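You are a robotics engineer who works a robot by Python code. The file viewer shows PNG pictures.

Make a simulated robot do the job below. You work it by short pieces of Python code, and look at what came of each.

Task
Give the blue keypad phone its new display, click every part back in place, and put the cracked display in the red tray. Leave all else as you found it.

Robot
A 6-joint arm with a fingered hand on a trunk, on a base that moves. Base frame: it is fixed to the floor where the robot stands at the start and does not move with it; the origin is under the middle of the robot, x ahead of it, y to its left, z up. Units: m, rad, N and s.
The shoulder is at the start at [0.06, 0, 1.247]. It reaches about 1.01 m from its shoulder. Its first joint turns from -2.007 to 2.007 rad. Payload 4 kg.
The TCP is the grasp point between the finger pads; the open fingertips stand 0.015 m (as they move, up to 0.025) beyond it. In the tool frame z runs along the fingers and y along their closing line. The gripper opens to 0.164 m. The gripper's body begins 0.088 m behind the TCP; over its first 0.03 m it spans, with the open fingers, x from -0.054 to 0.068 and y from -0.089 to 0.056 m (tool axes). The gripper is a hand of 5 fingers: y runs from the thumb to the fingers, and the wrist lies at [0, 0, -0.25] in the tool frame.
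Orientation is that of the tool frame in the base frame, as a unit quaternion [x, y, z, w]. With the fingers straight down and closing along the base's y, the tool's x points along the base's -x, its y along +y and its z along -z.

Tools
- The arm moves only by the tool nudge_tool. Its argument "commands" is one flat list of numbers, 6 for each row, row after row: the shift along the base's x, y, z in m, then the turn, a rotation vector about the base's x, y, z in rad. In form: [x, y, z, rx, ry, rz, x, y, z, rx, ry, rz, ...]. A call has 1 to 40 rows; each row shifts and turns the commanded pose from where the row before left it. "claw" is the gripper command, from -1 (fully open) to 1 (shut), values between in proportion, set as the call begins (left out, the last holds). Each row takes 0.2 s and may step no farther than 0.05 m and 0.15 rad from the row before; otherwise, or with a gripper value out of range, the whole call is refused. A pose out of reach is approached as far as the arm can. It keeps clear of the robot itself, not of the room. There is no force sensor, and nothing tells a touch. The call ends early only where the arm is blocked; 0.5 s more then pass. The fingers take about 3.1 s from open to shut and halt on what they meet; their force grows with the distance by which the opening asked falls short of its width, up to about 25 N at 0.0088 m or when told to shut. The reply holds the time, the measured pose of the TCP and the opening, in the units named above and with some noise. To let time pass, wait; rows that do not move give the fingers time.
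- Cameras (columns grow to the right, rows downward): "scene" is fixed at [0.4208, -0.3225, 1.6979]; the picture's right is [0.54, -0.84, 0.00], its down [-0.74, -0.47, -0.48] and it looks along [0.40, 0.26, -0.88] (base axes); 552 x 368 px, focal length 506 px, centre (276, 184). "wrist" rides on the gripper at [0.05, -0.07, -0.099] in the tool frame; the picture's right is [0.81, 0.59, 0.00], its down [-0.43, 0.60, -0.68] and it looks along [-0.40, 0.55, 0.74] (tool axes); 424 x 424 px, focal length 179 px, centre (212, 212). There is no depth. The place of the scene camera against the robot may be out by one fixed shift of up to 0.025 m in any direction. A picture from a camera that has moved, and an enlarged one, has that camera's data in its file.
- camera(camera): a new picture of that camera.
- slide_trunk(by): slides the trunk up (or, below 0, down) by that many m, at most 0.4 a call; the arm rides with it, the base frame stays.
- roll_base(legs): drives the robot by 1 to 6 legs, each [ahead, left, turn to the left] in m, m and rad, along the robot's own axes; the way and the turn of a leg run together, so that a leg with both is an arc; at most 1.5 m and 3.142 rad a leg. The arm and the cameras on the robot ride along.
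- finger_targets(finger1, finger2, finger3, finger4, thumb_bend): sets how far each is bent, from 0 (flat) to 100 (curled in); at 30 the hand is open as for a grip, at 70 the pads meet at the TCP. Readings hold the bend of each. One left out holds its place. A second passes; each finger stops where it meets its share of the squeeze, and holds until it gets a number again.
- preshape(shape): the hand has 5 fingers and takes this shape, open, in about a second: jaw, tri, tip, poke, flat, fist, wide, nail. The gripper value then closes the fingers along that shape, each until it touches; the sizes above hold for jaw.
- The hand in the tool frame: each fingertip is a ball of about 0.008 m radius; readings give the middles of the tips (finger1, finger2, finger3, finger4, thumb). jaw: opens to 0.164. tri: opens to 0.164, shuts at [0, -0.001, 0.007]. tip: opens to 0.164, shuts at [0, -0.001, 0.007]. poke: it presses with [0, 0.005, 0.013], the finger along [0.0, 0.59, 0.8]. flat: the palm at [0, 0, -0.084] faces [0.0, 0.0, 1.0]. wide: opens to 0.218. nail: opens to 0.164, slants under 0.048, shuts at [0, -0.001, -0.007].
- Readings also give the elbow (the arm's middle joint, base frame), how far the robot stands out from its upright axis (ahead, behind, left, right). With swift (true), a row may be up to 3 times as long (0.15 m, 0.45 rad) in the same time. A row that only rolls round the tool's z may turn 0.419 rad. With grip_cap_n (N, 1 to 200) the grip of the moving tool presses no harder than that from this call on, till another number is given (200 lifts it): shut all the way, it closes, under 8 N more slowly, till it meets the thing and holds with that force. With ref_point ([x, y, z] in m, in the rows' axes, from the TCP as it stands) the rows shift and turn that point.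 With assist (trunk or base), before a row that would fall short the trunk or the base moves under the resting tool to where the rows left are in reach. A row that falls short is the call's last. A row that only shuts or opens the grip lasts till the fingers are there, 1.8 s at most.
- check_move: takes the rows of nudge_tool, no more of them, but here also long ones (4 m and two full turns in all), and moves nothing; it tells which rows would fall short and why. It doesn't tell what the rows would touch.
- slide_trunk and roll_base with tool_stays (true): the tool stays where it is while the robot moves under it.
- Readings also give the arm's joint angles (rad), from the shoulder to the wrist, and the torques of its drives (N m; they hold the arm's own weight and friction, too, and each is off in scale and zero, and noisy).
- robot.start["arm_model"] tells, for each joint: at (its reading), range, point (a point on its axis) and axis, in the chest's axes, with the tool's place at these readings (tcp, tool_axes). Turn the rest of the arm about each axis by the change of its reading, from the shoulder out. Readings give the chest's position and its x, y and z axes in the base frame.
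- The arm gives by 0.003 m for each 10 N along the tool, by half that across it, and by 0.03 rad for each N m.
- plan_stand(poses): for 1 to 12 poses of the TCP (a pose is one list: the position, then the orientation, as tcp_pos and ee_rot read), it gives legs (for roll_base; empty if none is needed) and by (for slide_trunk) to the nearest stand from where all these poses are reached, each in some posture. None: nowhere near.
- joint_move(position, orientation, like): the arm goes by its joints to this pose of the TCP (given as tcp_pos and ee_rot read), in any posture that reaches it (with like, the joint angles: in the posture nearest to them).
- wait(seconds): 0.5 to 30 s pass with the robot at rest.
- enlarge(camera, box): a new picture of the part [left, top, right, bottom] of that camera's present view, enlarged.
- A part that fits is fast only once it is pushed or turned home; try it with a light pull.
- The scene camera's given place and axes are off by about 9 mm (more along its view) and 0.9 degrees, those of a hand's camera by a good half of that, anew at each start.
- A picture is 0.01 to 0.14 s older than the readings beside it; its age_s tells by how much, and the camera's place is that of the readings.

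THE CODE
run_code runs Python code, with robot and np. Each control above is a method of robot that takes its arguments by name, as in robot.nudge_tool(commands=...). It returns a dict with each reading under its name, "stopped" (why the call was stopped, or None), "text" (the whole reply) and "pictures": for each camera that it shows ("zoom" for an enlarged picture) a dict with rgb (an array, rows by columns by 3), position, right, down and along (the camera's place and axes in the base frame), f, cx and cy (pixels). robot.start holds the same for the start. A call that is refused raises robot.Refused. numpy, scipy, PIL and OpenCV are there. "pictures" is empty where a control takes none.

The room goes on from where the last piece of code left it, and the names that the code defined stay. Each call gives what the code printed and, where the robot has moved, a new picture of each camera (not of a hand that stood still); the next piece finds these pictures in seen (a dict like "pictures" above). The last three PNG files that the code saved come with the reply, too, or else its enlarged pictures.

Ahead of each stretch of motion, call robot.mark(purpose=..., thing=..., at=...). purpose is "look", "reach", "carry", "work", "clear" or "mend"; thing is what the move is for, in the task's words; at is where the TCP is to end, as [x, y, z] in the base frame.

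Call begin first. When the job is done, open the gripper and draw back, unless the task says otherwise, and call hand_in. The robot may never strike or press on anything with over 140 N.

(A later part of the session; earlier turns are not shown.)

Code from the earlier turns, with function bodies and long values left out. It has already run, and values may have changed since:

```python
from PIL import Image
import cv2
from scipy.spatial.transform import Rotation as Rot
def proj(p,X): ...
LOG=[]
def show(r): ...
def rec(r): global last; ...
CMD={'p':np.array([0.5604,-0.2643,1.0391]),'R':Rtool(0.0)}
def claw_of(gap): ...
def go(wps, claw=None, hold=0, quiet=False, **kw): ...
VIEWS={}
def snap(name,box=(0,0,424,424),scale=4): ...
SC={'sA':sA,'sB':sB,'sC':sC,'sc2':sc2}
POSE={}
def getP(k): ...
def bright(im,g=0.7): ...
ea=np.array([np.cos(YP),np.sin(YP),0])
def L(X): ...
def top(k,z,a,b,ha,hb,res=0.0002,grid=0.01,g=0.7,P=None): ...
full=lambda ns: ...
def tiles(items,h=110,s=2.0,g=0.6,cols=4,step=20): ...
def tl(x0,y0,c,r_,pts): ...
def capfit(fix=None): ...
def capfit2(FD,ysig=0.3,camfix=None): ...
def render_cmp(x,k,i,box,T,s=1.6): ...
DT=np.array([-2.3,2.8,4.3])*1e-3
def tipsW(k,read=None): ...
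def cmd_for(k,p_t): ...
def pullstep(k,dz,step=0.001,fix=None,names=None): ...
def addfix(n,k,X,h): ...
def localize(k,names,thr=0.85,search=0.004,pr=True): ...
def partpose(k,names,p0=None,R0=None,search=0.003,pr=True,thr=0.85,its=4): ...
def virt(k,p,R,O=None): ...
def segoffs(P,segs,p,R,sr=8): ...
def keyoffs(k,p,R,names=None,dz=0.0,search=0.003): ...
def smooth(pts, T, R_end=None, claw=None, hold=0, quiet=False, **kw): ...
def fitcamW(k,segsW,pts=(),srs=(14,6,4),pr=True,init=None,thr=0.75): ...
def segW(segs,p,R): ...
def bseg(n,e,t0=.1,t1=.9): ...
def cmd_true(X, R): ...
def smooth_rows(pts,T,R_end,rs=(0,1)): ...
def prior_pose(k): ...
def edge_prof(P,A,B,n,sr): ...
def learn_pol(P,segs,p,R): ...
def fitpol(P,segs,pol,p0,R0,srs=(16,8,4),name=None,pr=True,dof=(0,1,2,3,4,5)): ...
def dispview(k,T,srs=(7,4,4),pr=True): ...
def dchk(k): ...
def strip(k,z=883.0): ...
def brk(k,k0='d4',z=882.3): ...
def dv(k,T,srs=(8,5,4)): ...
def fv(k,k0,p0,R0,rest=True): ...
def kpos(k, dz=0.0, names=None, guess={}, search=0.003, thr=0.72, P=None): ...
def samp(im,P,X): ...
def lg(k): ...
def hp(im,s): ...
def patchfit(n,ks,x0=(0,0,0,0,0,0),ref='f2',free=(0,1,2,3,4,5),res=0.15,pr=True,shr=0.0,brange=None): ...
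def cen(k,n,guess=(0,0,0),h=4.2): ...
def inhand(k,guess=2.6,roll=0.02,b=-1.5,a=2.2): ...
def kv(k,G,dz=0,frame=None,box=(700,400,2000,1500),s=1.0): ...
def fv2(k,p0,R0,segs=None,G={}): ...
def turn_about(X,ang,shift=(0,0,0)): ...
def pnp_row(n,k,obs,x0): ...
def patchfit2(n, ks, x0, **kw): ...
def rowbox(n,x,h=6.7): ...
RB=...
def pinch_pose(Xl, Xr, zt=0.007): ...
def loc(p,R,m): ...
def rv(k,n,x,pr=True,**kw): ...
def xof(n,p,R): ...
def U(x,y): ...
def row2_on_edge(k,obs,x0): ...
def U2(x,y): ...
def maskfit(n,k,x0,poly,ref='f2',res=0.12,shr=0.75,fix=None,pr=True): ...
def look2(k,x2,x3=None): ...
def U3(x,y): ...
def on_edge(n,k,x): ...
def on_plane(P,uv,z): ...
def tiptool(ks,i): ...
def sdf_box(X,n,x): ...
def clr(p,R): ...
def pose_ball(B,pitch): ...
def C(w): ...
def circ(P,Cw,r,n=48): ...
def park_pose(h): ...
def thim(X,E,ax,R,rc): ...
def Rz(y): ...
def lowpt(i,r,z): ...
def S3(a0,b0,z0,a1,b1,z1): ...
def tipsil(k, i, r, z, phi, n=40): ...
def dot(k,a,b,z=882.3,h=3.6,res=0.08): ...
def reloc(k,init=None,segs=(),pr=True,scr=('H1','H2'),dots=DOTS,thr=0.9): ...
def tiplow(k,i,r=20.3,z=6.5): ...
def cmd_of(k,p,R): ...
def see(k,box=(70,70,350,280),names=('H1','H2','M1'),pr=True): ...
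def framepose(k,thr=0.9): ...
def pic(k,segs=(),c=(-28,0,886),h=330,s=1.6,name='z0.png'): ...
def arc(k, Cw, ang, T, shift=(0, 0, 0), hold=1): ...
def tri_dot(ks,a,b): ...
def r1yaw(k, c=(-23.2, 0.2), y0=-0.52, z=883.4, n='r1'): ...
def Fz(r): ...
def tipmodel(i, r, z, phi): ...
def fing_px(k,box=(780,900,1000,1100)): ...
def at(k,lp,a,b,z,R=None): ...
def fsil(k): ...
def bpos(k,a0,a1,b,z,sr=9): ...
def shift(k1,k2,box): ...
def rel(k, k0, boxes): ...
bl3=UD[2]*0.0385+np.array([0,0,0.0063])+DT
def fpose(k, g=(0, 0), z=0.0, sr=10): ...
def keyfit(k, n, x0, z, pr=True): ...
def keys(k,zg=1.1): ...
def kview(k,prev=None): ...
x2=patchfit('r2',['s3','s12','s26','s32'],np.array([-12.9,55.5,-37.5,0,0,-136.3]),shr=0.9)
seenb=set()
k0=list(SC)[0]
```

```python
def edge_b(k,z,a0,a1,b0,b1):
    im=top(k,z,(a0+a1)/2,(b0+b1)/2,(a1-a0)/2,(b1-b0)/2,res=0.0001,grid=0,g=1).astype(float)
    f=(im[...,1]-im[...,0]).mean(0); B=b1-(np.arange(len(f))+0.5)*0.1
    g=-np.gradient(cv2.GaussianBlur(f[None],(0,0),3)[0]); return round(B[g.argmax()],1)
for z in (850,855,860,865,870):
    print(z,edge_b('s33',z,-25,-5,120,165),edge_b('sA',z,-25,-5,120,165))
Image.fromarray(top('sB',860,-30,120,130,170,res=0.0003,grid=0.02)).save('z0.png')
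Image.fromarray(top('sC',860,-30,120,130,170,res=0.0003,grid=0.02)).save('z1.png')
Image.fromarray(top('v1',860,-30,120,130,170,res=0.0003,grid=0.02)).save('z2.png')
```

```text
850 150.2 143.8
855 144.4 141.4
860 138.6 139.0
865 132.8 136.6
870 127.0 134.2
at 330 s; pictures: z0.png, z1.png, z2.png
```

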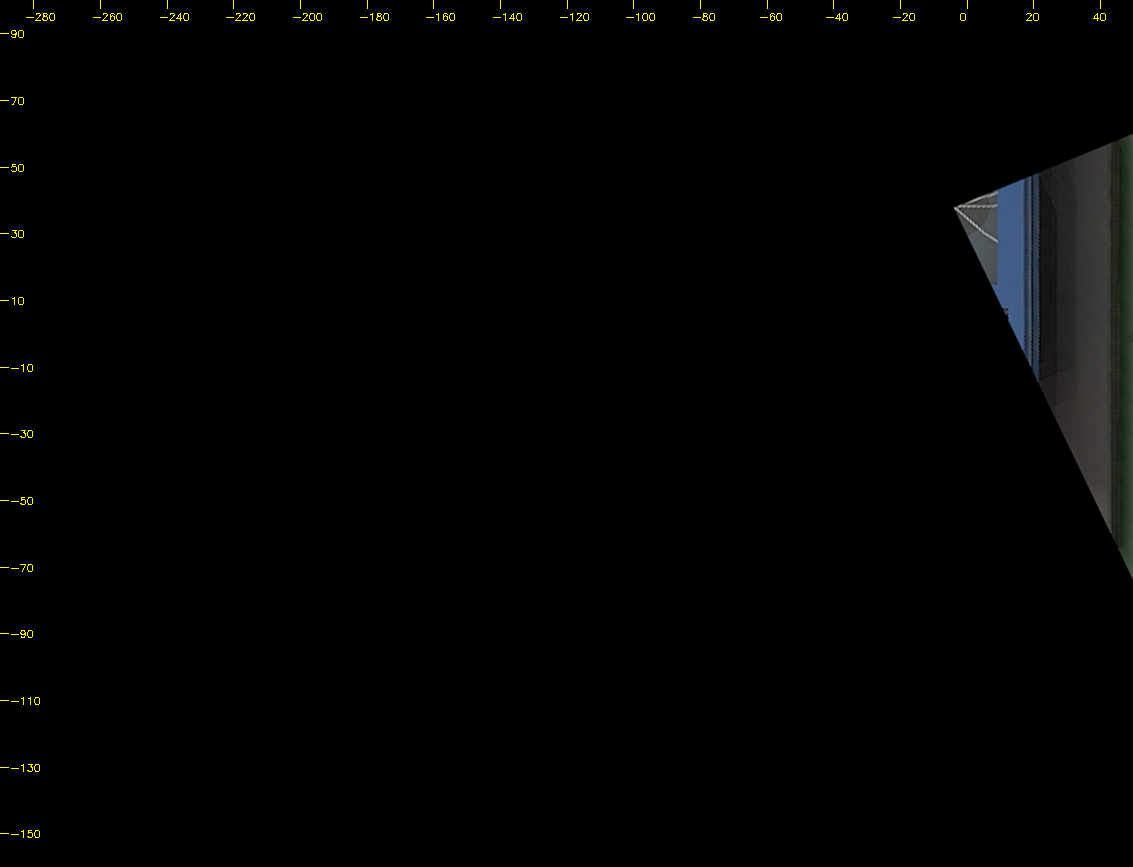

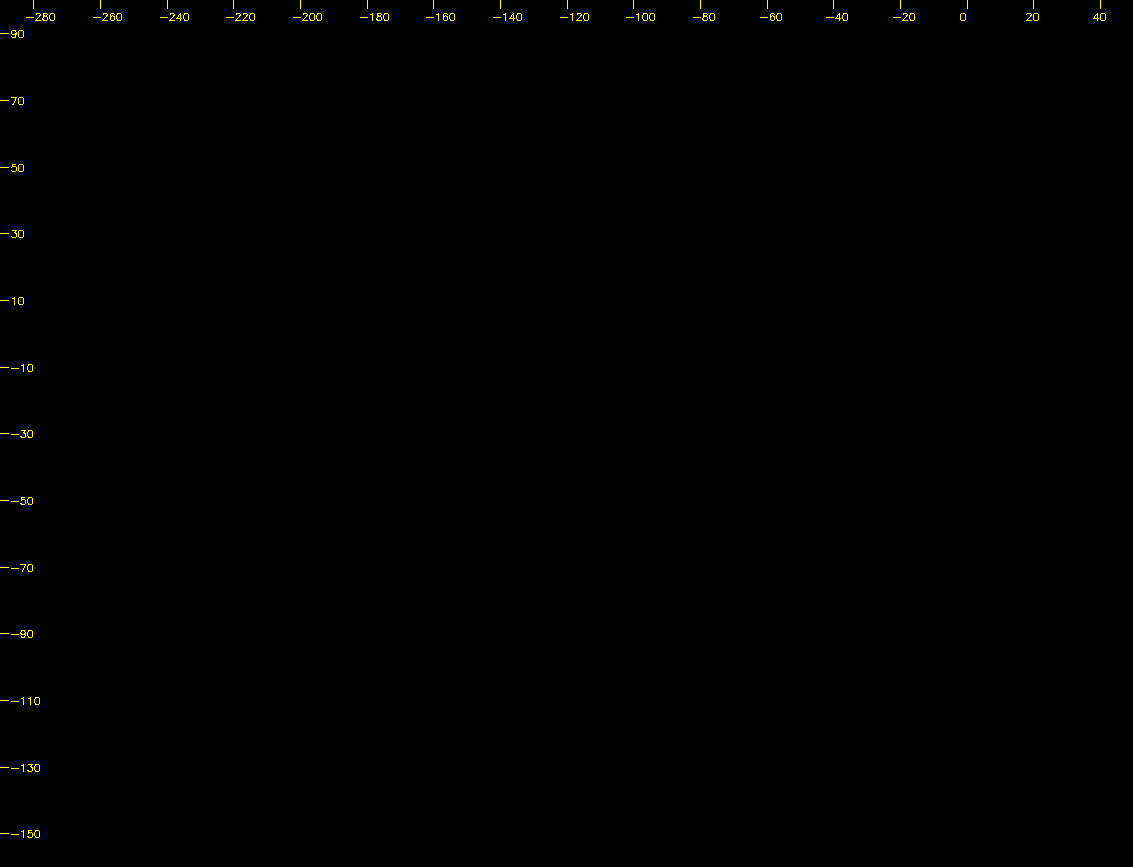

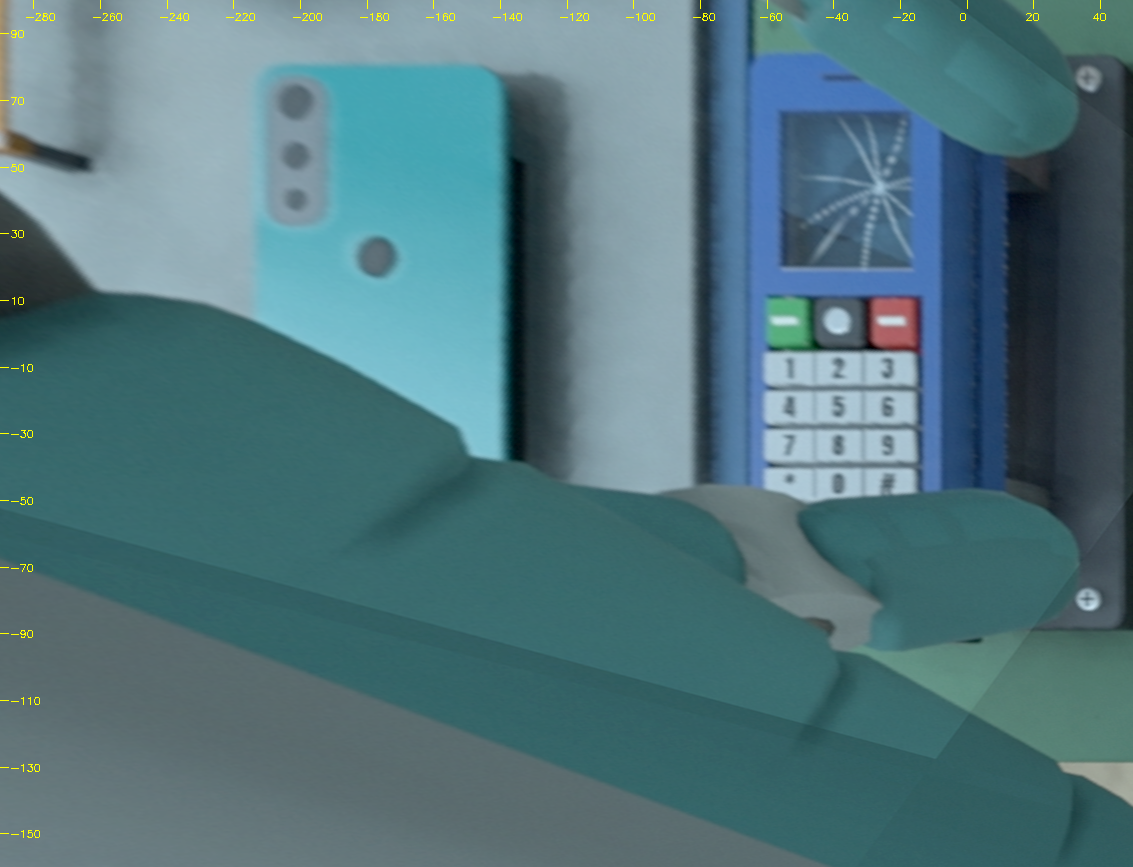

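```python
k='s32'
robot.mark(purpose='clear',thing='key row * 0 #',at=list(at(k,bl3,-39.5,16,908)))
go([(at(k,bl3,-41.0,15.9,892.8),None,0.0005),(at(k,bl3,-39.8,16,894.5),None,0.001),(at(k,bl3,-39.5,16,900),None,0.003),(at(k,bl3,-39.5,16,908),None,0.008)],quiet=True,grip_cap_n=25)
r=rec(robot.finger_targets(finger1=0,finger2=0,finger3=55,finger4=0,thumb_bend=22)); show(r)
Rm=Rot.from_rotvec(0.03*ea)*Rz(-1.43)
Rk=POSE[k][1]*VIEWS[k]['cmd'][1].inv()
pA=at(k,bl3,-14,54.5,876,Rk*Rm)
robot.mark(purpose='mend',thing='fallen key row 4 5 6',at=list(pA))
smooth([0.5*(CMD['p']+pA)+[0,0,0.02],pA+[0,0,0.016],pA],2.6,R_end=Rm,hold=1)
see('u1',box=(70,70,350,280),names=('H1','H2'))
print(tipsW('u1'))
Image.fromarray(top('u1',851.4,-45,55,50,50,res=0.0001,grid=0.01)).save('z0.png')
```

```text
t 333.0 tcp [0.6025, -0.0142, 0.9184] rot [0.21, 0.978, -0.002, -0.002] gap 0.1146 stopped None
 tips [[0.1122, -0.0359, -0.0112], [0.0674, 0.0931, -0.0081], [-0.0232, 0.0313, 0.0071], [-0.1118, -0.0359, -0.0114], [-0.0001, -0.1003, 0.0012]] bend [0.0, 10.0, 55.0, 1.0, 31.0]
 q [0.04, 0.513, 0.0, 2.274, -0.003, 0.354, -1.187] tau [0.34, -16.56, -0.72, -4.66, -0.21, 0.04, 0.11] chest [0.1602, 0.0009, 1.2474] base [0.1594, 0.001, 0.001]
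t 335.9 tcp [0.6154, 0.058, 0.889] rot [0.584, 0.812, 0.006, -0.011] gap 0.1146 stopped None
 tips [[0.1119, -0.0359, -0.0109], [0.0674, 0.0931, -0.0081], [-0.0232, 0.0313, 0.0071], [-0.1118, -0.0359, -0.0114], [-0.0001, -0.1003, 0.0012]] bend [0.0, 10.0, 55.0, 1.0, 31.0]
 q [-0.127, 0.625, 0.0, 2.196, 0.08, 0.326, -0.274] tau [0.1, -18.37, -0.73, -4.26, -0.16, 0.12, 0.16] chest [0.1604, 0.0012, 1.2474] base [0.1594, 0.001, 0.001]
 cmd [0.6186 0.0573 0.8879] err mm [-3.2  0.7  1.1] rot err [-0.0069  0.0054 -0.0037]
u1 t 335.9 tcp [-51.    75.18 887.52] err [ 0.02  0.74 -0.43] rot [ 0.0001 -0.     -0.    ] ['H2'] [0.0, 10.0, 55.0, 1.0, 31.0] [0.1, -18.37, -0.73, -4.26, -0.16, 0.12, 0.16]
[[ -98.71  179.04  896.95]
 [  35.14  152.66  892.65]
 [ -13.82   54.86  875.38]
 [ -68.17  -42.51  891.88]
 [-147.3    59.61  882.26]]
at 336 s; pictures: scene, wrist, z0.png
```

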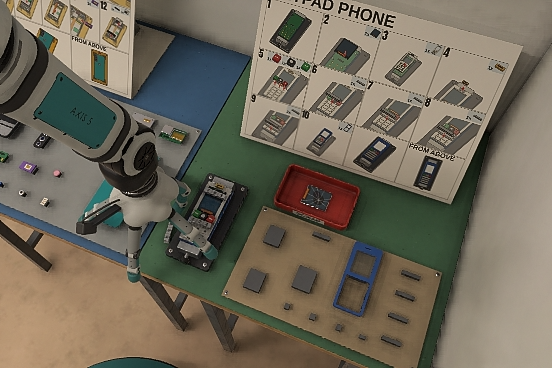

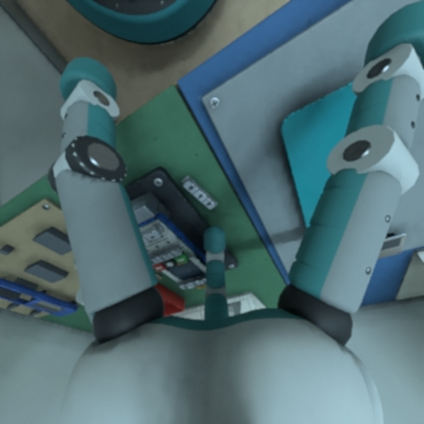

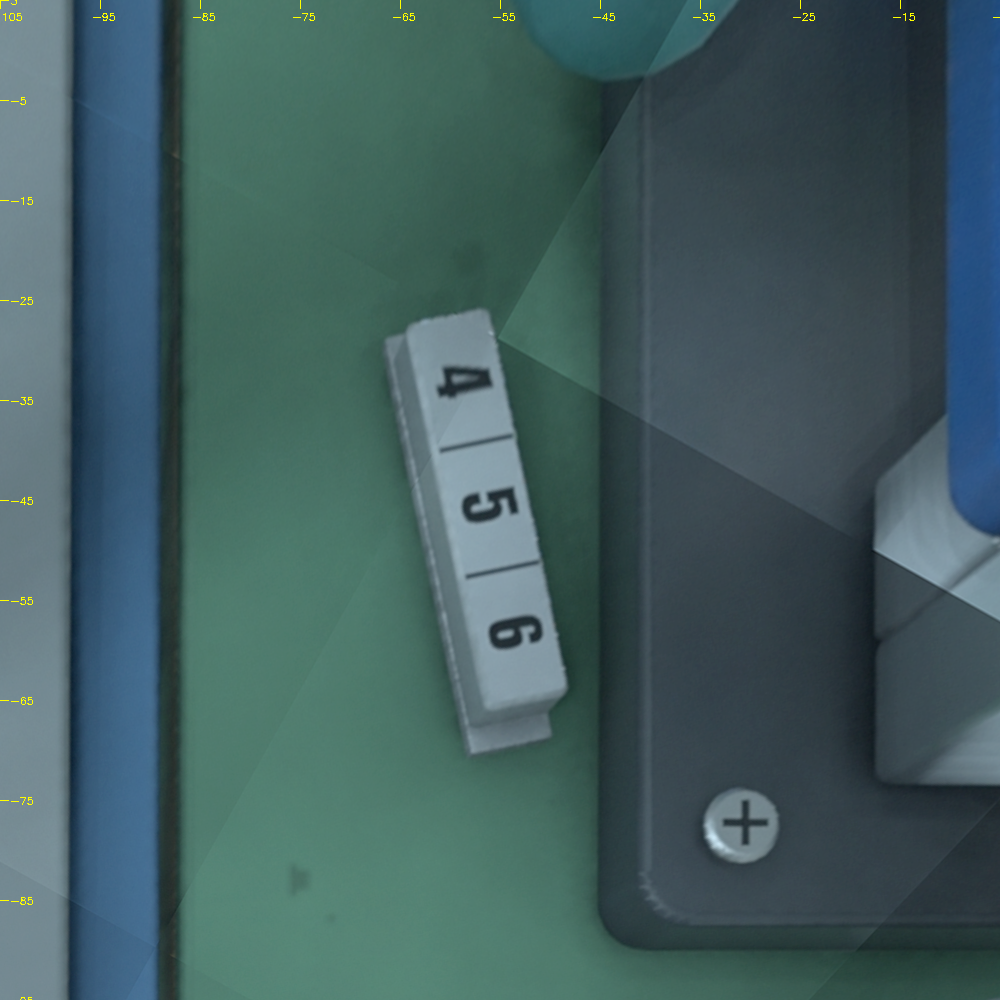

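```python
k='u1'
x2=patchfit('r2',['s32','u1'],x2,shr=0.9)
robot.mark(purpose='mend',thing='fallen key row 4 5 6',at=list(at(k,bl3,-36,72,855.8)))
smooth([at(k,bl3,-14.2,54.5,862),at(k,bl3,-15.0,54.6,856.0)],1.4,quiet=True,hold=1,grip_cap_n=12)
see('u2',box=(120,120,300,300),names=('H2',)); print(tipsW('u2'))
k='u2'
smooth([at(k,bl3,-18.5,56,855.8),at(k,bl3,-27,64,855.8),at(k,bl3,-36,72,855.8)],3.0,quiet=True,hold=1)
see('u3',box=(120,120,300,300),names=('H2',)); print(tipsW('u3'))
Image.fromarray(top('u3',851.4,-50,60,45,45,res=0.0001,grid=0.01)).save('z0.png')
```

```text
r2 ['s32', 'u1'] [ -12.59   56.08  -37.66    0.7     1.02 -136.44] rms 0.34
u2 t 337.6 tcp [-51.66  73.6  867.09] err [-0.44  0.36 -0.46] rot [ 0. -0. -0.] ['H2'] [9.0, 0.0, 55.0, 1.0, 23.0] [-0.07, -19.29, -0.58, -3.86, -0.1, 0.12, 0.18]
[[ -99.07  175.36  875.63]
 [  35.35  152.1   874.17]
 [ -14.35   53.45  855.06]
 [ -68.33  -44.16  871.41]
 [-148.56   57.52  861.66]]
u3 t 340.9 tcp [-73.51  91.78 867.15] err [-0.94  0.53 -1.1 ] rot [ 0.0001  0.     -0.0001] ['H2'] [9.0, 0.0, 55.0, 1.0, 23.0] [0.45, -18.6, -0.42, -3.53, -0.13, 0.1, 0.15]
[[-120.75  193.62  875.69]
 [  13.63  170.13  874.23]
 [ -34.93   71.64  855.42]
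 [ -90.38  -25.96  871.46]
 [-170.44   75.86  861.72]]
at 341 s; pictures: scene, wrist, z0.png
```

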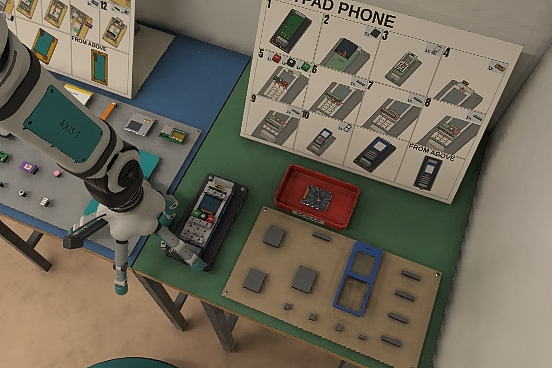

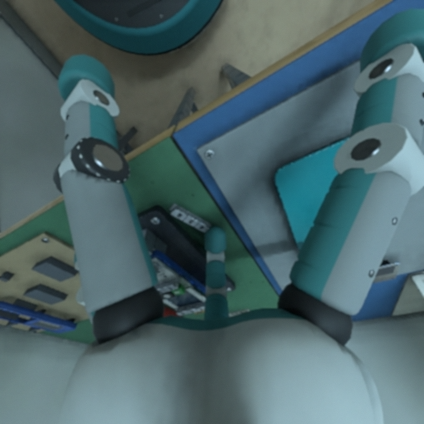

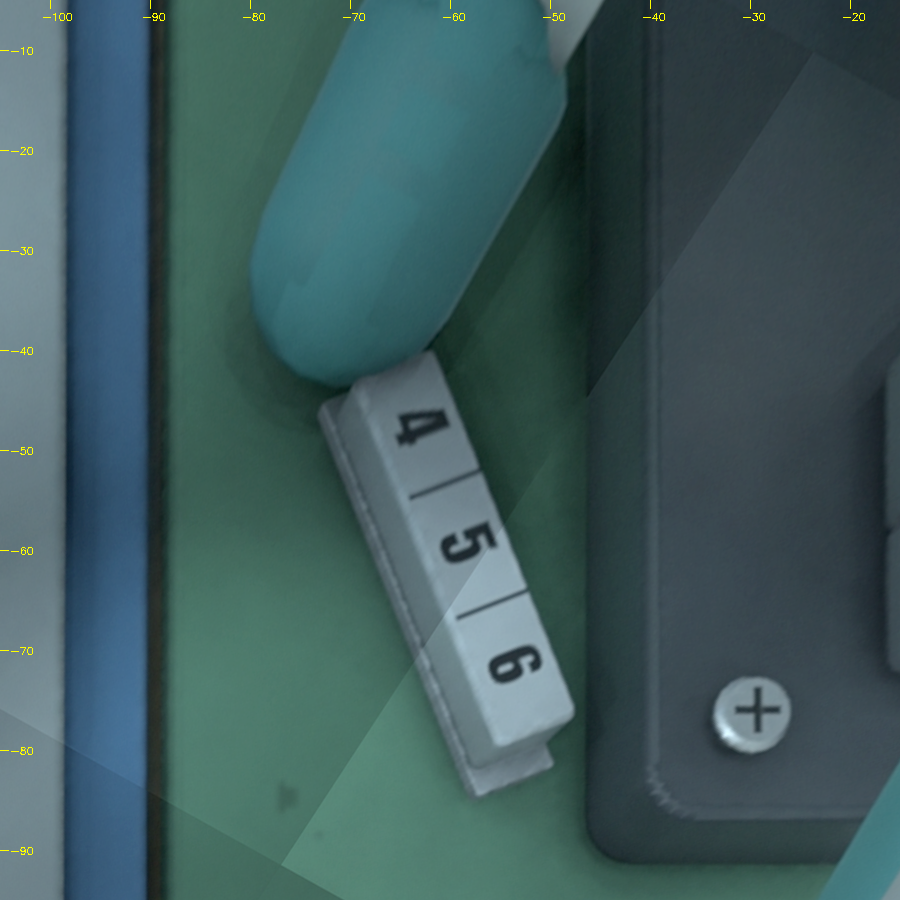

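```python
x2=patchfit('r2',['u3'],[-26.6,58.3,-37.65,0,0,-119],shr=0.9,free=(0,1,5))
def simpush(c,yaw,path,mu,rad=8.4,c2=150,ds=0.01):
    c=np.array(c,float); path=np.array(path,float); P=[path[0]]
    for p,q in zip(path[:-1],path[1:]):
        n=int(np.linalg.norm(q-p)/0.02)+1; P+=list(p+(q-p)*np.arange(1,n+1)[:,None]/n)
    out=[]
    for i in range(1,len(P)):
        p=P[i];dp=P[i]-P[i-1]
        for it in range(3):
            R=np.array([[np.cos(yaw),-np.sin(yaw)],[np.sin(yaw),np.cos(yaw)]]); l=R.T@(p-c)
            q=np.clip(l,[-3.5,-18.9],[3.5,18.9]); d=l-q; dist=np.linalg.norm(d)-0.75
            if dist<rad:
                n=-R@d/np.linalg.norm(d); r=R@q-0.75*n; t=np.array([-n[1],n[0]]); rp=np.array([-r[1],r[0]])
                M=np.eye(2)+np.outer(rp,rp)/c2; pen=rad-dist
                F=np.linalg.solve(M,pen*n+(dp@t)*t*(it==0))
                if F@n<=0 or abs(F@t)>mu*(F@n):
                    F=n+mu*np.sign(F@t)*t*(it==0); F*=pen/max(n@M@F,1e-3)
                c+=F; yaw+=rp@F/c2
            for sx in (-1,1):
                r=R@np.array([sx*4.25,-22]); w=c+r
                if w[1]<41.5 and w[0]>-85:
                    rp=np.array([-r[1],r[0]]); n=np.array([0,1.]); F=n*(41.5-w[1])/(1+(rp@n)**2/c2); c+=F; yaw+=rp@F/c2
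        if any(np.allclose(p,w) for w in path): out.append((*np.round(c,1),round(yaw,2)))
    return [tuple(float(v) for v in o) for o in out]
for mu in (0,0.15,0.3,0.6):
    print(mu,simpush((-45.5,56.05),-1.364,[(-14.35,53.45),(-17.6,55.8),(-26,63.7),(-34.9,71.6)],mu))
c0=(-32.9+x2[0],x2[1])
for mu in (0,0.15,0.3,0.6):
    print(mu,simpush(c0,x2[5]*0.01,[(-30,58),(-34,53.5),(-38,55),(-42,61),(-47,68),(-54,74),(-59,76)],mu))
```

```text
r2 ['u3'] [ -26.53   58.28  -37.65    0.      0.   -119.25] rms 0.22
0 [(-45.9, 56.1, -1.36), (-52.8, 55.2, -1.35), (-55.5, 54.2, -1.33)]
0.15 [(-45.9, 56.1, -1.35), (-53.0, 57.4, -1.02), (-59.3, 60.6, -0.74)]
0.3 [(-45.9, 56.1, -1.35), (-53.0, 57.4, -1.01), (-59.3, 60.7, -0.74)]
0.6 [(-45.9, 56.1, -1.35), (-53.0, 57.4, -1.01), (-60.0, 59.9, -0.8)]
0 [(-59.4, 58.3, -1.19), (-59.7, 58.7, -1.13), (-61.1, 61.0, -0.85), (-64.1, 63.3, -0.51), (-68.3, 64.8, -0.16), (-71.2, 65.0, 0.04)]
0.15 [(-59.4, 58.3, -1.19), (-59.7, 58.7, -1.13), (-61.5, 60.7, -0.85), (-64.2, 63.3, -0.51), (-68.2, 65.3, -0.16), (-71.1, 65.9, 0.05)]
0.3 [(-59.4, 58.3, -1.19), (-59.8, 58.7, -1.13), (-61.9, 60.5, -0.86), (-64.3, 63.2, -0.52), (-68.1, 65.7, -0.15), (-71.1, 66.6, 0.06)]
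0.6 [(-59.4, 58.3, -1.19), (-60.0, 58.6, -1.13), (-62.4, 60.2, -0.87), (-64.5, 62.9, -0.52), (-68.0, 65.9, -0.15), (-71.1, 66.9, 0.06)]
at 341 s; pictures: none, as the robot has not moved
```

```python
k='u3'; z=855.6
robot.mark(purpose='mend',thing='fallen key row 4 5 6',at=list(at(k,bl3,-53,73.5,z)))
smooth([at(k,bl3,a,b,z) for a,b in [(-30.5,70),(-27.5,63),(-28.5,56),(-33,53.3)]],1.8,quiet=True)
smooth([at(k,bl3,a,b,z) for a,b in [(-38.5,54.5),(-43,60.5),(-48,67),(-54,72.5)]],3.0,quiet=True,hold=1)
see('u4',box=(120,120,300,300),names=('H2',)); print(tipsW('u4'))
Image.fromarray(top('u4',851.4,-60,60,45,45,res=0.0001,grid=0.01)).save('z0.png')
```

```text
u4 t 346.3 tcp [-90.8   92.64 866.49] err [-0.38 -0.17 -0.16] rot [ 0.  0. -0.] ['H2'] [9.0, 0.0, 55.0, 1.0, 23.0] [0.31, -17.74, -0.57, -3.28, -0.03, 0.14, 0.11]
[[-138.21  194.4   875.02]
 [  -3.79  171.13  873.56]
 [ -53.85   72.19  855.95]
 [-107.47  -25.12  870.81]
 [-187.7    76.55  861.06]]
at 346 s; pictures: scene, wrist, z0.png
```

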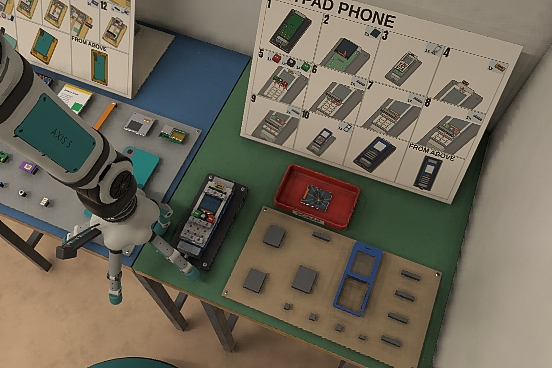

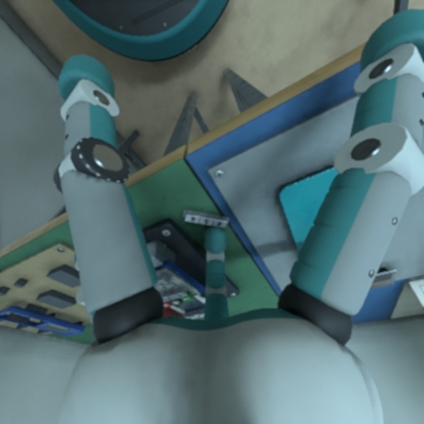

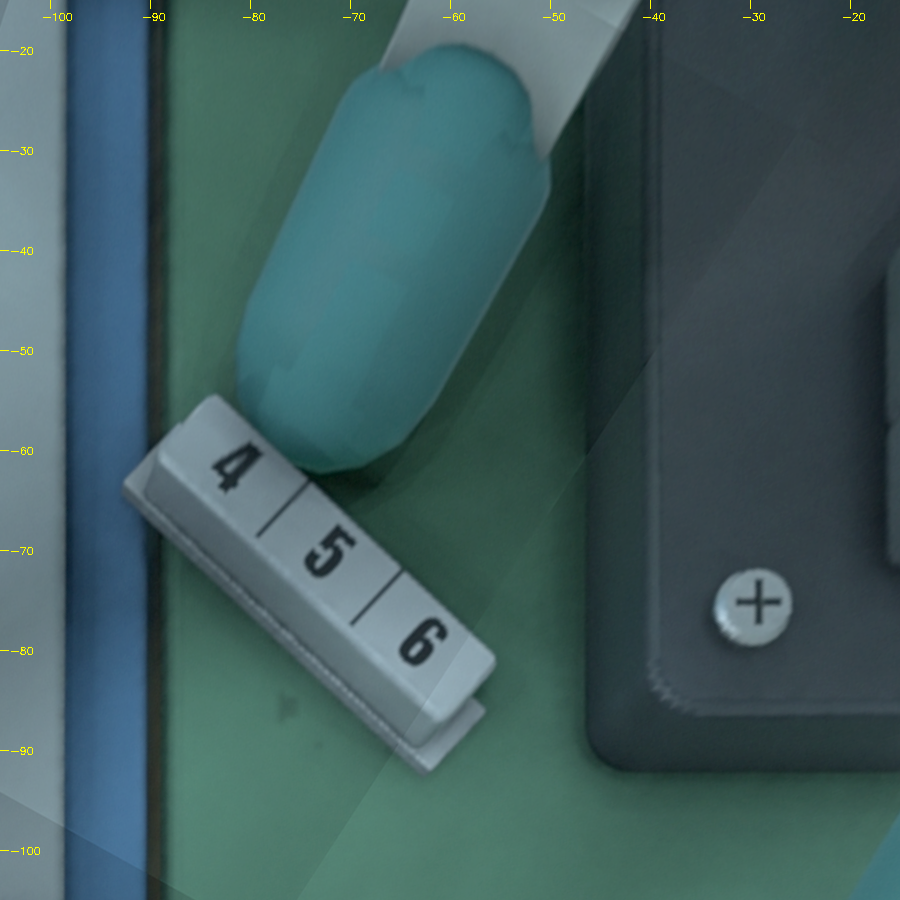

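```python
x2=patchfit('r2',['u4'],[-38.1,72.5,-37.65,0,0,-77],shr=0.9,free=(0,1,5))
patchfit('r2',['u4'],x2,shr=0.9)
c0=(-32.9+x2[0],x2[1])
for mu in (0,0.3,0.8):
    print(mu,simpush(c0,x2[5]*0.01,[(-95,73),(-91,69),(-86,63.5),(-81,59),(-77,57)],mu,rad=8.4))
Image.fromarray(top('u4',859.5,-60,130,70,90,res=0.0002,grid=0.01)).save('z0.png')
for r in LOG:
    t=np.array(r['fingertips'])
    if t[4][2]>0.004 and abs(t[1][2]-t[2][2])<0.003 and t[1][1]<0.04 and r['clock']<330: print(r['clock'],r['finger_gap'],t[[0,3],2],t[[1,2,4]].tolist())
```

```text
r2 ['u4'] [-37.48  72.11 -37.65   0.     0.   -75.27] rms 0.2
r2 ['u4'] [-37.26  71.98 -37.89   0.73   1.52 -75.13] rms 0.18
0 [(-70.4, 72.1, -0.75), (-68.1, 70.5, -0.48), (-65.6, 69.6, -0.22), (-63.7, 69.4, -0.05)]
0.3 [(-70.4, 72.1, -0.75), (-68.3, 70.3, -0.47), (-66.0, 68.7, -0.21), (-64.0, 67.8, -0.03)]
0.8 [(-70.4, 72.1, -0.75), (-68.4, 70.3, -0.47), (-66.3, 68.0, -0.2), (-64.2, 67.0, -0.02)]
6.8 0.0751 [-0.0102 -0.0116] [[0.0276, 0.0373, 0.0071], [-0.0275, 0.0369, 0.0074], [0.0001, -0.045, 0.0056]]
8.7 0.0751 [-0.0102 -0.0116] [[0.0276, 0.0373, 0.0071], [-0.0275, 0.0369, 0.0074], [0.0001, -0.045, 0.0056]]
9.7 0.0751 [-0.0102 -0.0116] [[0.0276, 0.0373, 0.0071], [-0.0275, 0.0369, 0.0074], [0.0001, -0.045, 0.0056]]
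17.8 0.0503 [-0.0063 -0.004 ] [[0.0177, 0.0247, 0.007], [-0.0162, 0.0253, 0.0054], [0.0001, -0.0361, 0.0074]]
20.1 0.0502 [0.0036 0.003 ] [[0.0166, 0.0234, 0.0057], [-0.0163, 0.0238, 0.0061], [0.0001, -0.0361, 0.0074]]
23.4 0.0506 [0.0046 0.003 ] [[0.0166, 0.0234, 0.0057], [-0.0175, 0.0234, 0.0064], [0.0004, -0.0375, 0.0063]]
24.1 0.0506 [0.0046 0.003 ] [[0.0166, 0.0234, 0.0057], [-0.0175, 0.0234, 0.0064], [0.0004, -0.0375, 0.0063]]
25.4 0.0498 [0.0046 0.003 ] [[0.0166, 0.0234, 0.0057], [-0.0171, 0.0246, 0.0059], [0.0004, -0.0375, 0.0063]]
27.1 0.0752 [-0.0097 -0.007 ] [[0.0278, 0.037, 0.0068], [-0.027, 0.0372, 0.0058], [0.0, -0.0457, 0.0072]]
30.1 0.0748 [-0.0095 -0.007 ] [[0.0278, 0.037, 0.0068], [-0.027, 0.0372, 0.0058], [0.0, -0.0457, 0.0072]]
31.0 0.0748 [-0.0095 -0.007 ] [[0.0278, 0.037, 0.0068], [-0.027, 0.0372, 0.0058], [0.0, -0.0457, 0.0072]]
32.0 0.0748 [-0.0095 -0.007 ] [[0.0278, 0.037, 0.0068], [-0.027, 0.0372, 0.0058], [0.0, -0.0457, 0.0072]]
33.7 0.049 [-0.0052 -0.0058] [[0.0166, 0.0258, 0.0058], [-0.0172, 0.0265, 0.0054], [-0.0002, -0.0308, 0.0055]]
35.2 0.0445 [0.0046 0.0021] [[0.0154, 0.0218, 0.0046], [-0.0137, 0.0213, 0.004], [-0.0001, -0.0249, 0.0041]]
193.5 0.1112 [-0.0109 -0.0112] [[0.0243, 0.034, 0.0118], [-0.0248, 0.034, 0.0119], [0.0004, -0.0908, 0.0055]]
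194.9 0.1112 [-0.0109 -0.0112] [[0.0099, 0.0134, 0.0069], [-0.0092, 0.0136, 0.0071], [0.0004, -0.0908, 0.0055]]
195.8 0.1112 [-0.0109 -0.0112] [[0.0099, 0.0134, 0.0069], [-0.0092, 0.0136, 0.0071], [0.0004, -0.0908, 0.0055]]
197.7 0.1112 [-0.0109 -0.0112] [[0.0099, 0.0134, 0.0069], [-0.0092, 0.0136, 0.0071], [0.0004, -0.0908, 0.0055]]
199.2 0.1112 [-0.0109 -0.0112] [[0.0094, 0.0134, 0.0067], [-0.0092, 0.0136, 0.0071], [0.0004, -0.0908, 0.0055]]
211.1 0.0295 [-0.0099 -0.0106] [[0.0131, 0.018, 0.0055], [-0.0128, 0.0177, 0.0072], [-0.0002, -0.0225, 0.0073]]
211.9 0.0295 [-0.0099 -0.0106] [[0.0131, 0.018, 0.0055], [-0.0128, 0.0177, 0.0072], [-0.0002, -0.0225, 0.0073]]
212.5 0.0295 [-0.0099 -0.0106] [[0.0131, 0.018, 0.0055], [-0.0128, 0.0177, 0.0072], [-0.0002, -0.0225, 0.0073]]
214.5 0.0308 [-0.0099 -0.0106] [[0.0131, 0.018, 0.0055], [-0.0127, 0.0176, 0.0064], [-0.001, -0.0227, 0.0057]]
215.4 0.0286 [-0.0099 -0.0106] [[0.0146, 0.0195, 0.0065], [-0.0125, 0.0181, 0.0071], [0.0005, -0.0235, 0.0066]]
216.5 0.0317 [-0.0099 -0.0106] [[0.0123, 0.0175, 0.0066], [-0.0144, 0.0193, 0.006], [-0.0001, -0.0228, 0.0056]]
218.2 0.0316 [-0.0099 -0.0106] [[0.0123, 0.0175, 0.0066], [-0.0144, 0.0193, 0.006], [-0.0001, -0.0228, 0.0056]]
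220.3 0.0537 [-0.0112 -0.0106] [[0.0206, 0.0281, 0.0062], [-0.0211, 0.0263, 0.0061], [0.0003, -0.0346, 0.0062]]
at 346 s; pictures: z0.png
```

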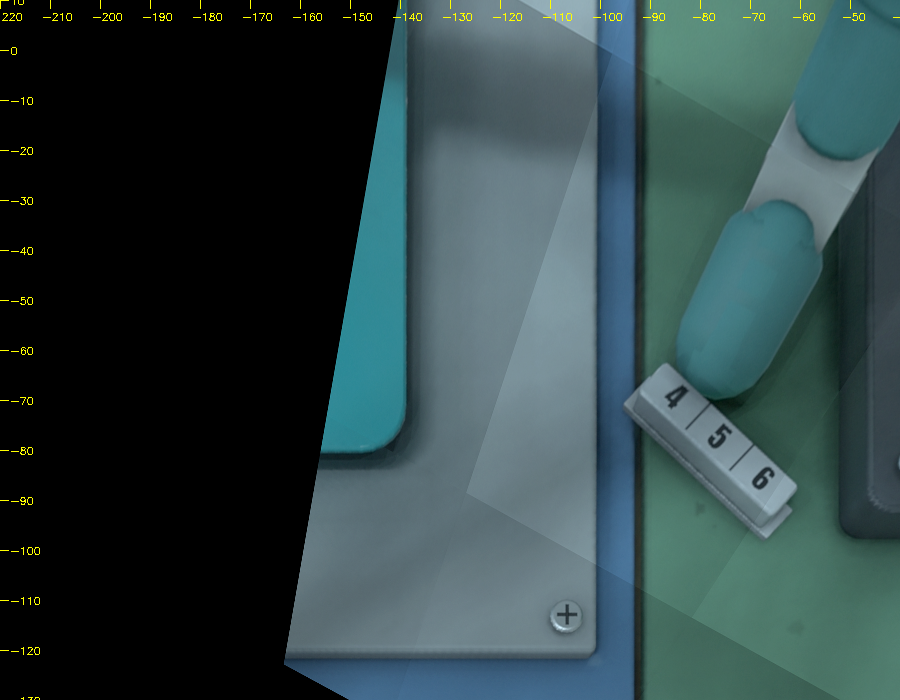

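```python
k='u4'; z=855.8
robot.mark(purpose='mend',thing='fallen key row 4 5 6',at=list(at(k,bl3,-78.5,57.5,z)))
smooth([at(k,bl3,*p) for p in [(-52.5,70.8,858),(-53,70.5,865),(-75,72,868),(-95,73.5,865),(-95.5,73.3,z)]],2.4,quiet=True)
smooth([at(k,bl3,a,b,z) for a,b in [(-91,69),(-86,63.5),(-82,59.5),(-79,58)]],2.6,quiet=True,hold=1)
see('u5',box=(120,120,300,300),names=('H2',)); print(tipsW('u5'))
Image.fromarray(top('u5',851.4,-60,60,45,45,res=0.0001,grid=0.01)).save('z0.png')
```

```text
u5 t 351.8 tcp [-116.45   77.43  866.55] err [-0.82  0.62 -1.4 ] rot [ 0.0001  0.0001 -0.    ] ['H2'] [9.0, 0.0, 55.0, 1.0, 23.0] [0.02, -17.15, -0.73, -2.57, -0.05, 0.01, 0.1]
[[-163.87  179.19  875.1 ]
 [ -29.45  155.93  873.63]
 [ -79.76   57.35  856.13]
 [-133.12  -40.33  870.86]
 [-213.35   61.35  861.13]]
at 352 s; pictures: scene, wrist, z0.png
```

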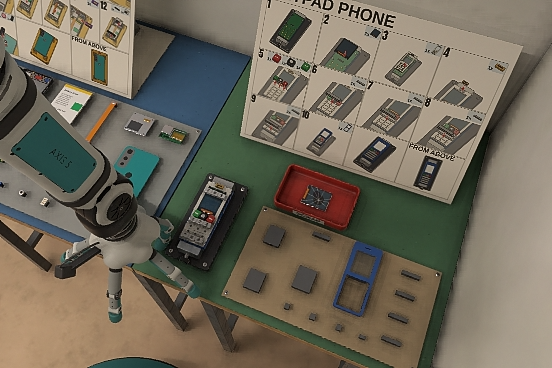

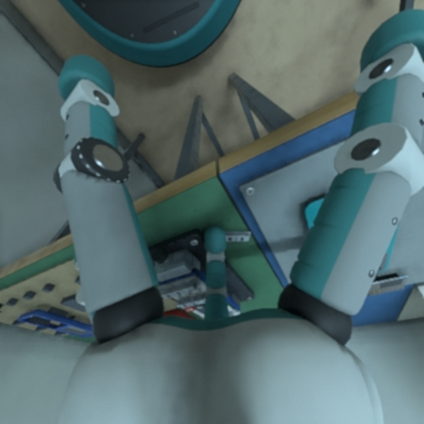

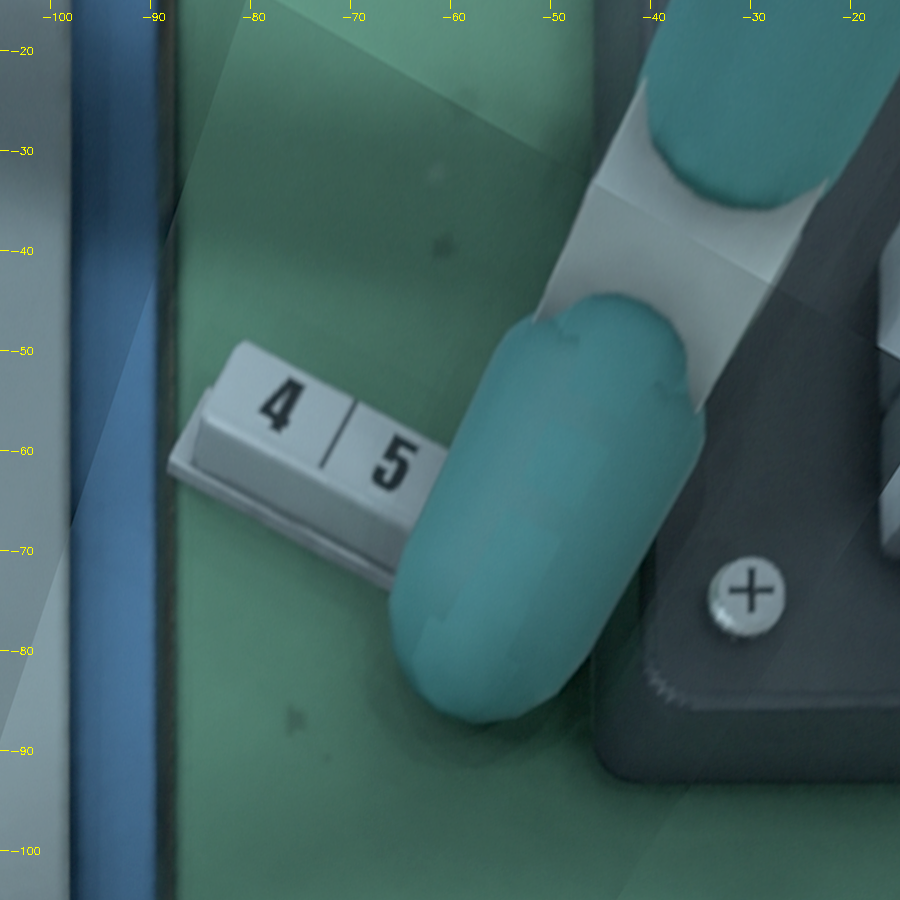

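```python
x2=patchfit('r2',['u5'],[-28.6,65.5,-37.65,0,0,-49],shr=0.9,free=(0,1,5),brange=(-2,19.3))
for c2 in (300,500,800):
  for mu in (0.1,0.4,1.0):
    print(c2,mu,simpush((-45.5,56.05),-1.364,[(-14.35,53.45),(-17.6,55.8),(-26,63.7),(-34.9,71.6)],mu,8.4,c2)[-1],
      simpush((-59.4,58.3),-1.19,[(-28.5,56),(-33,53.3),(-38.5,54.5),(-43,60.5),(-48,67),(-53.85,72.2)],mu,8.4,c2)[-1],
      simpush((-70.4,72.1),-0.75,[(-95.5,73.3),(-91,69),(-86,63.5),(-82,59.5),(-79.8,57.35)],mu,9.5,c2)[-1])
print('seen',(-59.4,58.3,-1.19),(-70.4,72.1,-0.75),(-32.9+x2[0],x2[1],x2[5]))
```

```text
r2 ['u5'] [-28.64  65.54 -37.65   0.     0.   -49.09] rms 0.25
300 0.1 (-57.0, 54.9, -1.27) (-70.1, 69.0, -0.51) (-62.7, 66.9, -0.28)
300 0.4 (-59.9, 61.3, -0.79) (-70.8, 67.7, -0.5) (-63.3, 65.4, -0.27)
300 1.0 (-59.9, 61.3, -0.79) (-71.2, 67.0, -0.5) (-63.4, 65.0, -0.27)
500 0.1 (-56.6, 55.0, -1.32) (-71.2, 71.2, -0.7) (-61.5, 65.2, -0.4)
500 0.4 (-61.3, 63.8, -0.93) (-72.5, 69.5, -0.69) (-62.1, 64.0, -0.4)
500 1.0 (-61.3, 63.8, -0.93) (-72.9, 68.9, -0.68) (-62.1, 64.0, -0.4)
800 0.1 (-56.4, 55.0, -1.34) (-71.4, 73.5, -0.84) (-60.7, 63.7, -0.5)
800 0.4 (-60.5, 59.9, -1.21) (-73.7, 71.2, -0.83) (-61.1, 63.0, -0.5)
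800 1.0 (-62.2, 66.0, -1.05) (-74.2, 70.6, -0.82) (-61.1, 63.0, -0.5)
seen (-59.4, 58.3, -1.19) (-70.4, 72.1, -0.75) (np.float64(-61.537096304791916), np.float64(65.54075741067635), np.float64(-49.09327602141354))
at 352 s; pictures: none, as the robot has not moved
```

```python
c0=(-32.9+x2[0],x2[1])
for mu in (0.1,0.25,0.6):
    print(mu,simpush(c0,x2[5]*0.01,[(-38,76),(-43,78),(-50,80),(-57,81.5),(-63,82),(-68,82)],mu,8.4,600))
```

```text
0.1 [(-62.9, 65.9, -0.45), (-67.4, 67.2, -0.31), (-72.3, 67.9, -0.18), (-76.6, 68.0, -0.07), (-80.4, 67.7, 0.02)]
0.25 [(-62.9, 65.8, -0.45), (-67.7, 66.4, -0.31), (-72.5, 66.8, -0.18), (-76.7, 66.6, -0.07), (-80.3, 66.2, 0.02)]
0.6 [(-62.9, 65.8, -0.45), (-67.7, 66.3, -0.31), (-72.5, 66.7, -0.18), (-76.7, 66.5, -0.07), (-80.3, 66.1, 0.02)]
at 352 s; pictures: none, as the robot has not moved
```

```python
k='u5'; z=855.8
robot.mark(purpose='mend',thing='fallen key row 4 5 6',at=list(at(k,bl3,-66,82,z)))
smooth([at(k,bl3,*p) for p in [(-82,58.3,858),(-82,59,865.5),(-60,67,868),(-38,75.5,865),(-37.5,76,z)]],2.4,quiet=True)
smooth([at(k,bl3,a,b,z) for a,b in [(-43,78),(-50,80),(-57,81.3),(-66.5,81.5)]],2.8,quiet=True,hold=1)
see('u6',box=(120,120,300,300),names=('H2',)); print(tipsW('u6'))
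Image.fromarray(top('u6',851.4,-75,60,45,45,res=0.0001,grid=0.01)).save('z0.png')
```

```text
u6 t 357.9 tcp [-103.74  101.06  867.64] err [-0.21  0.52 -0.69] rot [ 0.0001  0.     -0.    ] ['H2'] [9.0, 0.0, 55.0, 1.0, 23.0] [-0.16, -17.2, -0.55, -2.44, -0.15, 0.14, 0.2]
[[-151.    202.88  876.25]
 [ -16.62  179.4   874.95]
 [ -65.75   80.93  856.83]
 [-120.6   -16.68  871.76]
 [-200.66   85.14  862.05]]
at 358 s; pictures: scene, wrist, z0.png
```

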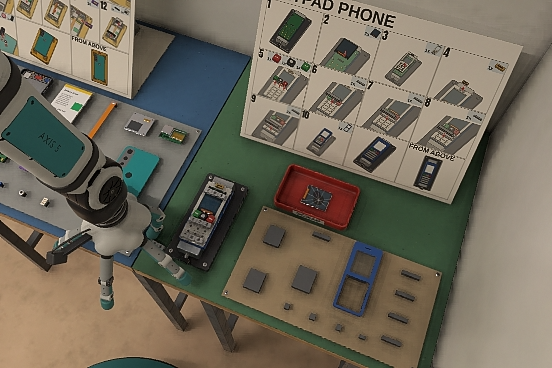

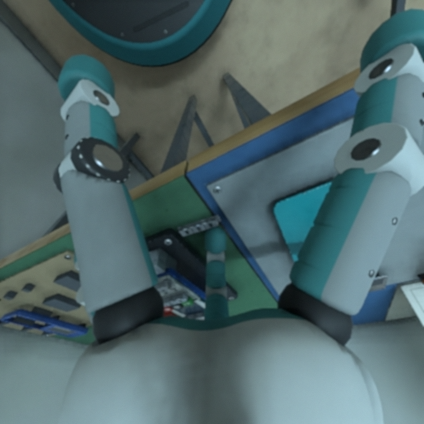

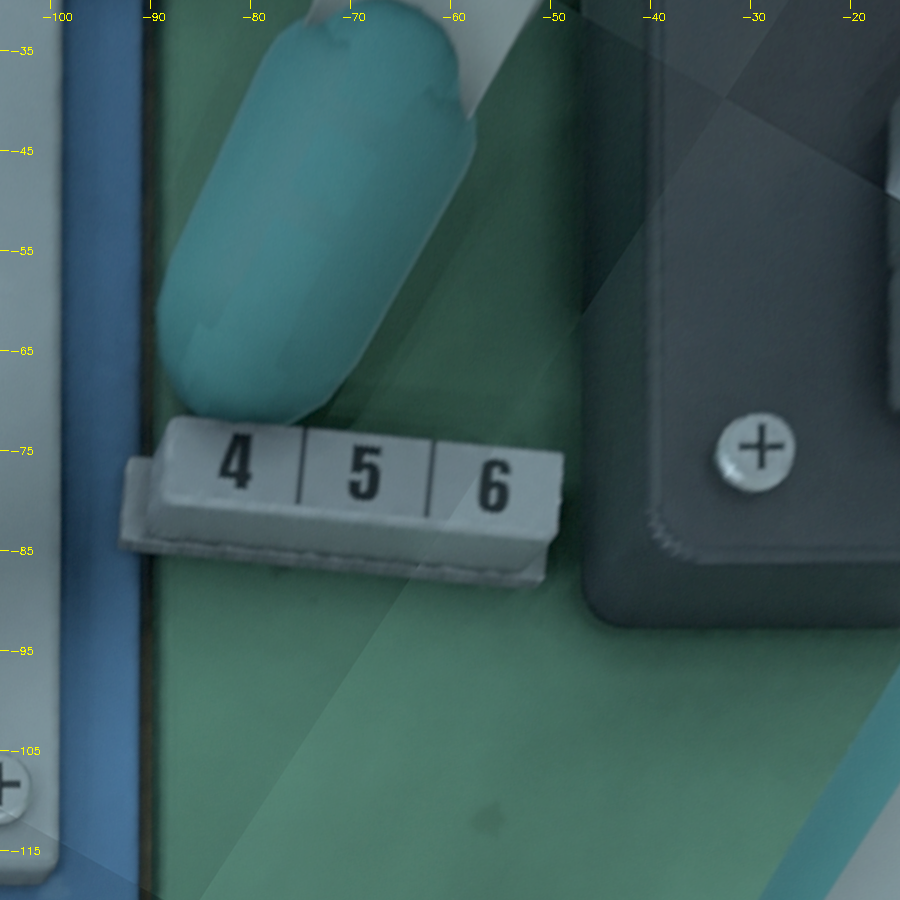

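```python
k='u6'
x2=patchfit('r2',['u6'],[-44.6,68.5,-37.65,0,0,-9.5],shr=0.9,free=(0,1,5))
def mid(k,a,b,zlow,R,y=-0.0013):
    # command that puts the middle of the nail pinch over (a,b) with the nails' lowest point at zlow
    E=POSE[k][1]*VIEWS[k]['cmd'][1].inv()
    return at(k,DT+np.array([0,y,0.0005]),a,b,zlow,E*R)
R2=Rz(-np.pi/2+x2[5]*0.01)
pB=mid(k,-32.9+x2[0],x2[1],864,R2)
robot.mark(purpose='reach',thing='key row 4 5 6',at=list(mid(k,-32.9+x2[0],x2[1],848.5,R2)))
smooth([at(k,bl3,-63.5,81,860),at(k,bl3,-58,74,878),pB+[-0.003,0.003,0.040]],1.8,R_end=R2,quiet=True,grip_cap_n=25)
r=rec(robot.preshape(shape='nail'))
smooth([pB+[0,0,0.03],pB],3.0,claw=claw_of(0.020),hold=1)
see('u7',box=(120,140,310,310),names=('H2',)); print(tipsW('u7'))
pic('u7',segW(RB,*rowbox('r2',x2)),c=(-77,68,855),h=400,s=1.2)
```

```text
r2 ['u6'] [-44.5   68.41 -37.65   0.     0.    -9.58] rms 0.24
t 367.4 tcp [0.5908, 0.0487, 0.8675] rot [0.672, 0.74, 0.0, -0.003] gap 0.0204 stopped None
 tips [[0.1131, -0.0369, -0.0109], [0.0109, 0.0155, -0.0086], [-0.0109, 0.0158, -0.0078], [-0.1134, -0.0374, -0.0105], [0.0005, -0.0173, -0.0077]] bend [0.0, 71.0, 71.0, 0.0, 59.0]
 q [-0.124, 0.648, 0.0, 2.262, 0.026, 0.23, 0.002] tau [0.31, -18.56, -0.52, -3.22, -0.09, 0.04, 0.16] chest [0.1603, 0.0012, 1.2474] base [0.1594, 0.001, 0.001]
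 cmd [0.5922 0.0476 0.8695] err mm [-1.4  1.1 -2. ] rot err [0.004  0.0044 0.0053]
u7 t 367.4 tcp [-77.49  70.95 868.46] err [ 0.14  0.41 -0.26] rot [ 0. -0.  0.] ['H2'] [0.0, 71.0, 71.0, 0.0, 59.0] [0.31, -18.56, -0.52, -3.22, -0.09, 0.04, 0.16]
[[-101.41  184.35  875.7 ]
 [ -58.47   77.84  872.73]
 [ -60.15   56.11  871.83]
 [-122.38  -41.18  874.29]
 [ -92.08   70.45  871.91]]
at 367 s; pictures: scene, wrist, z0.png
```

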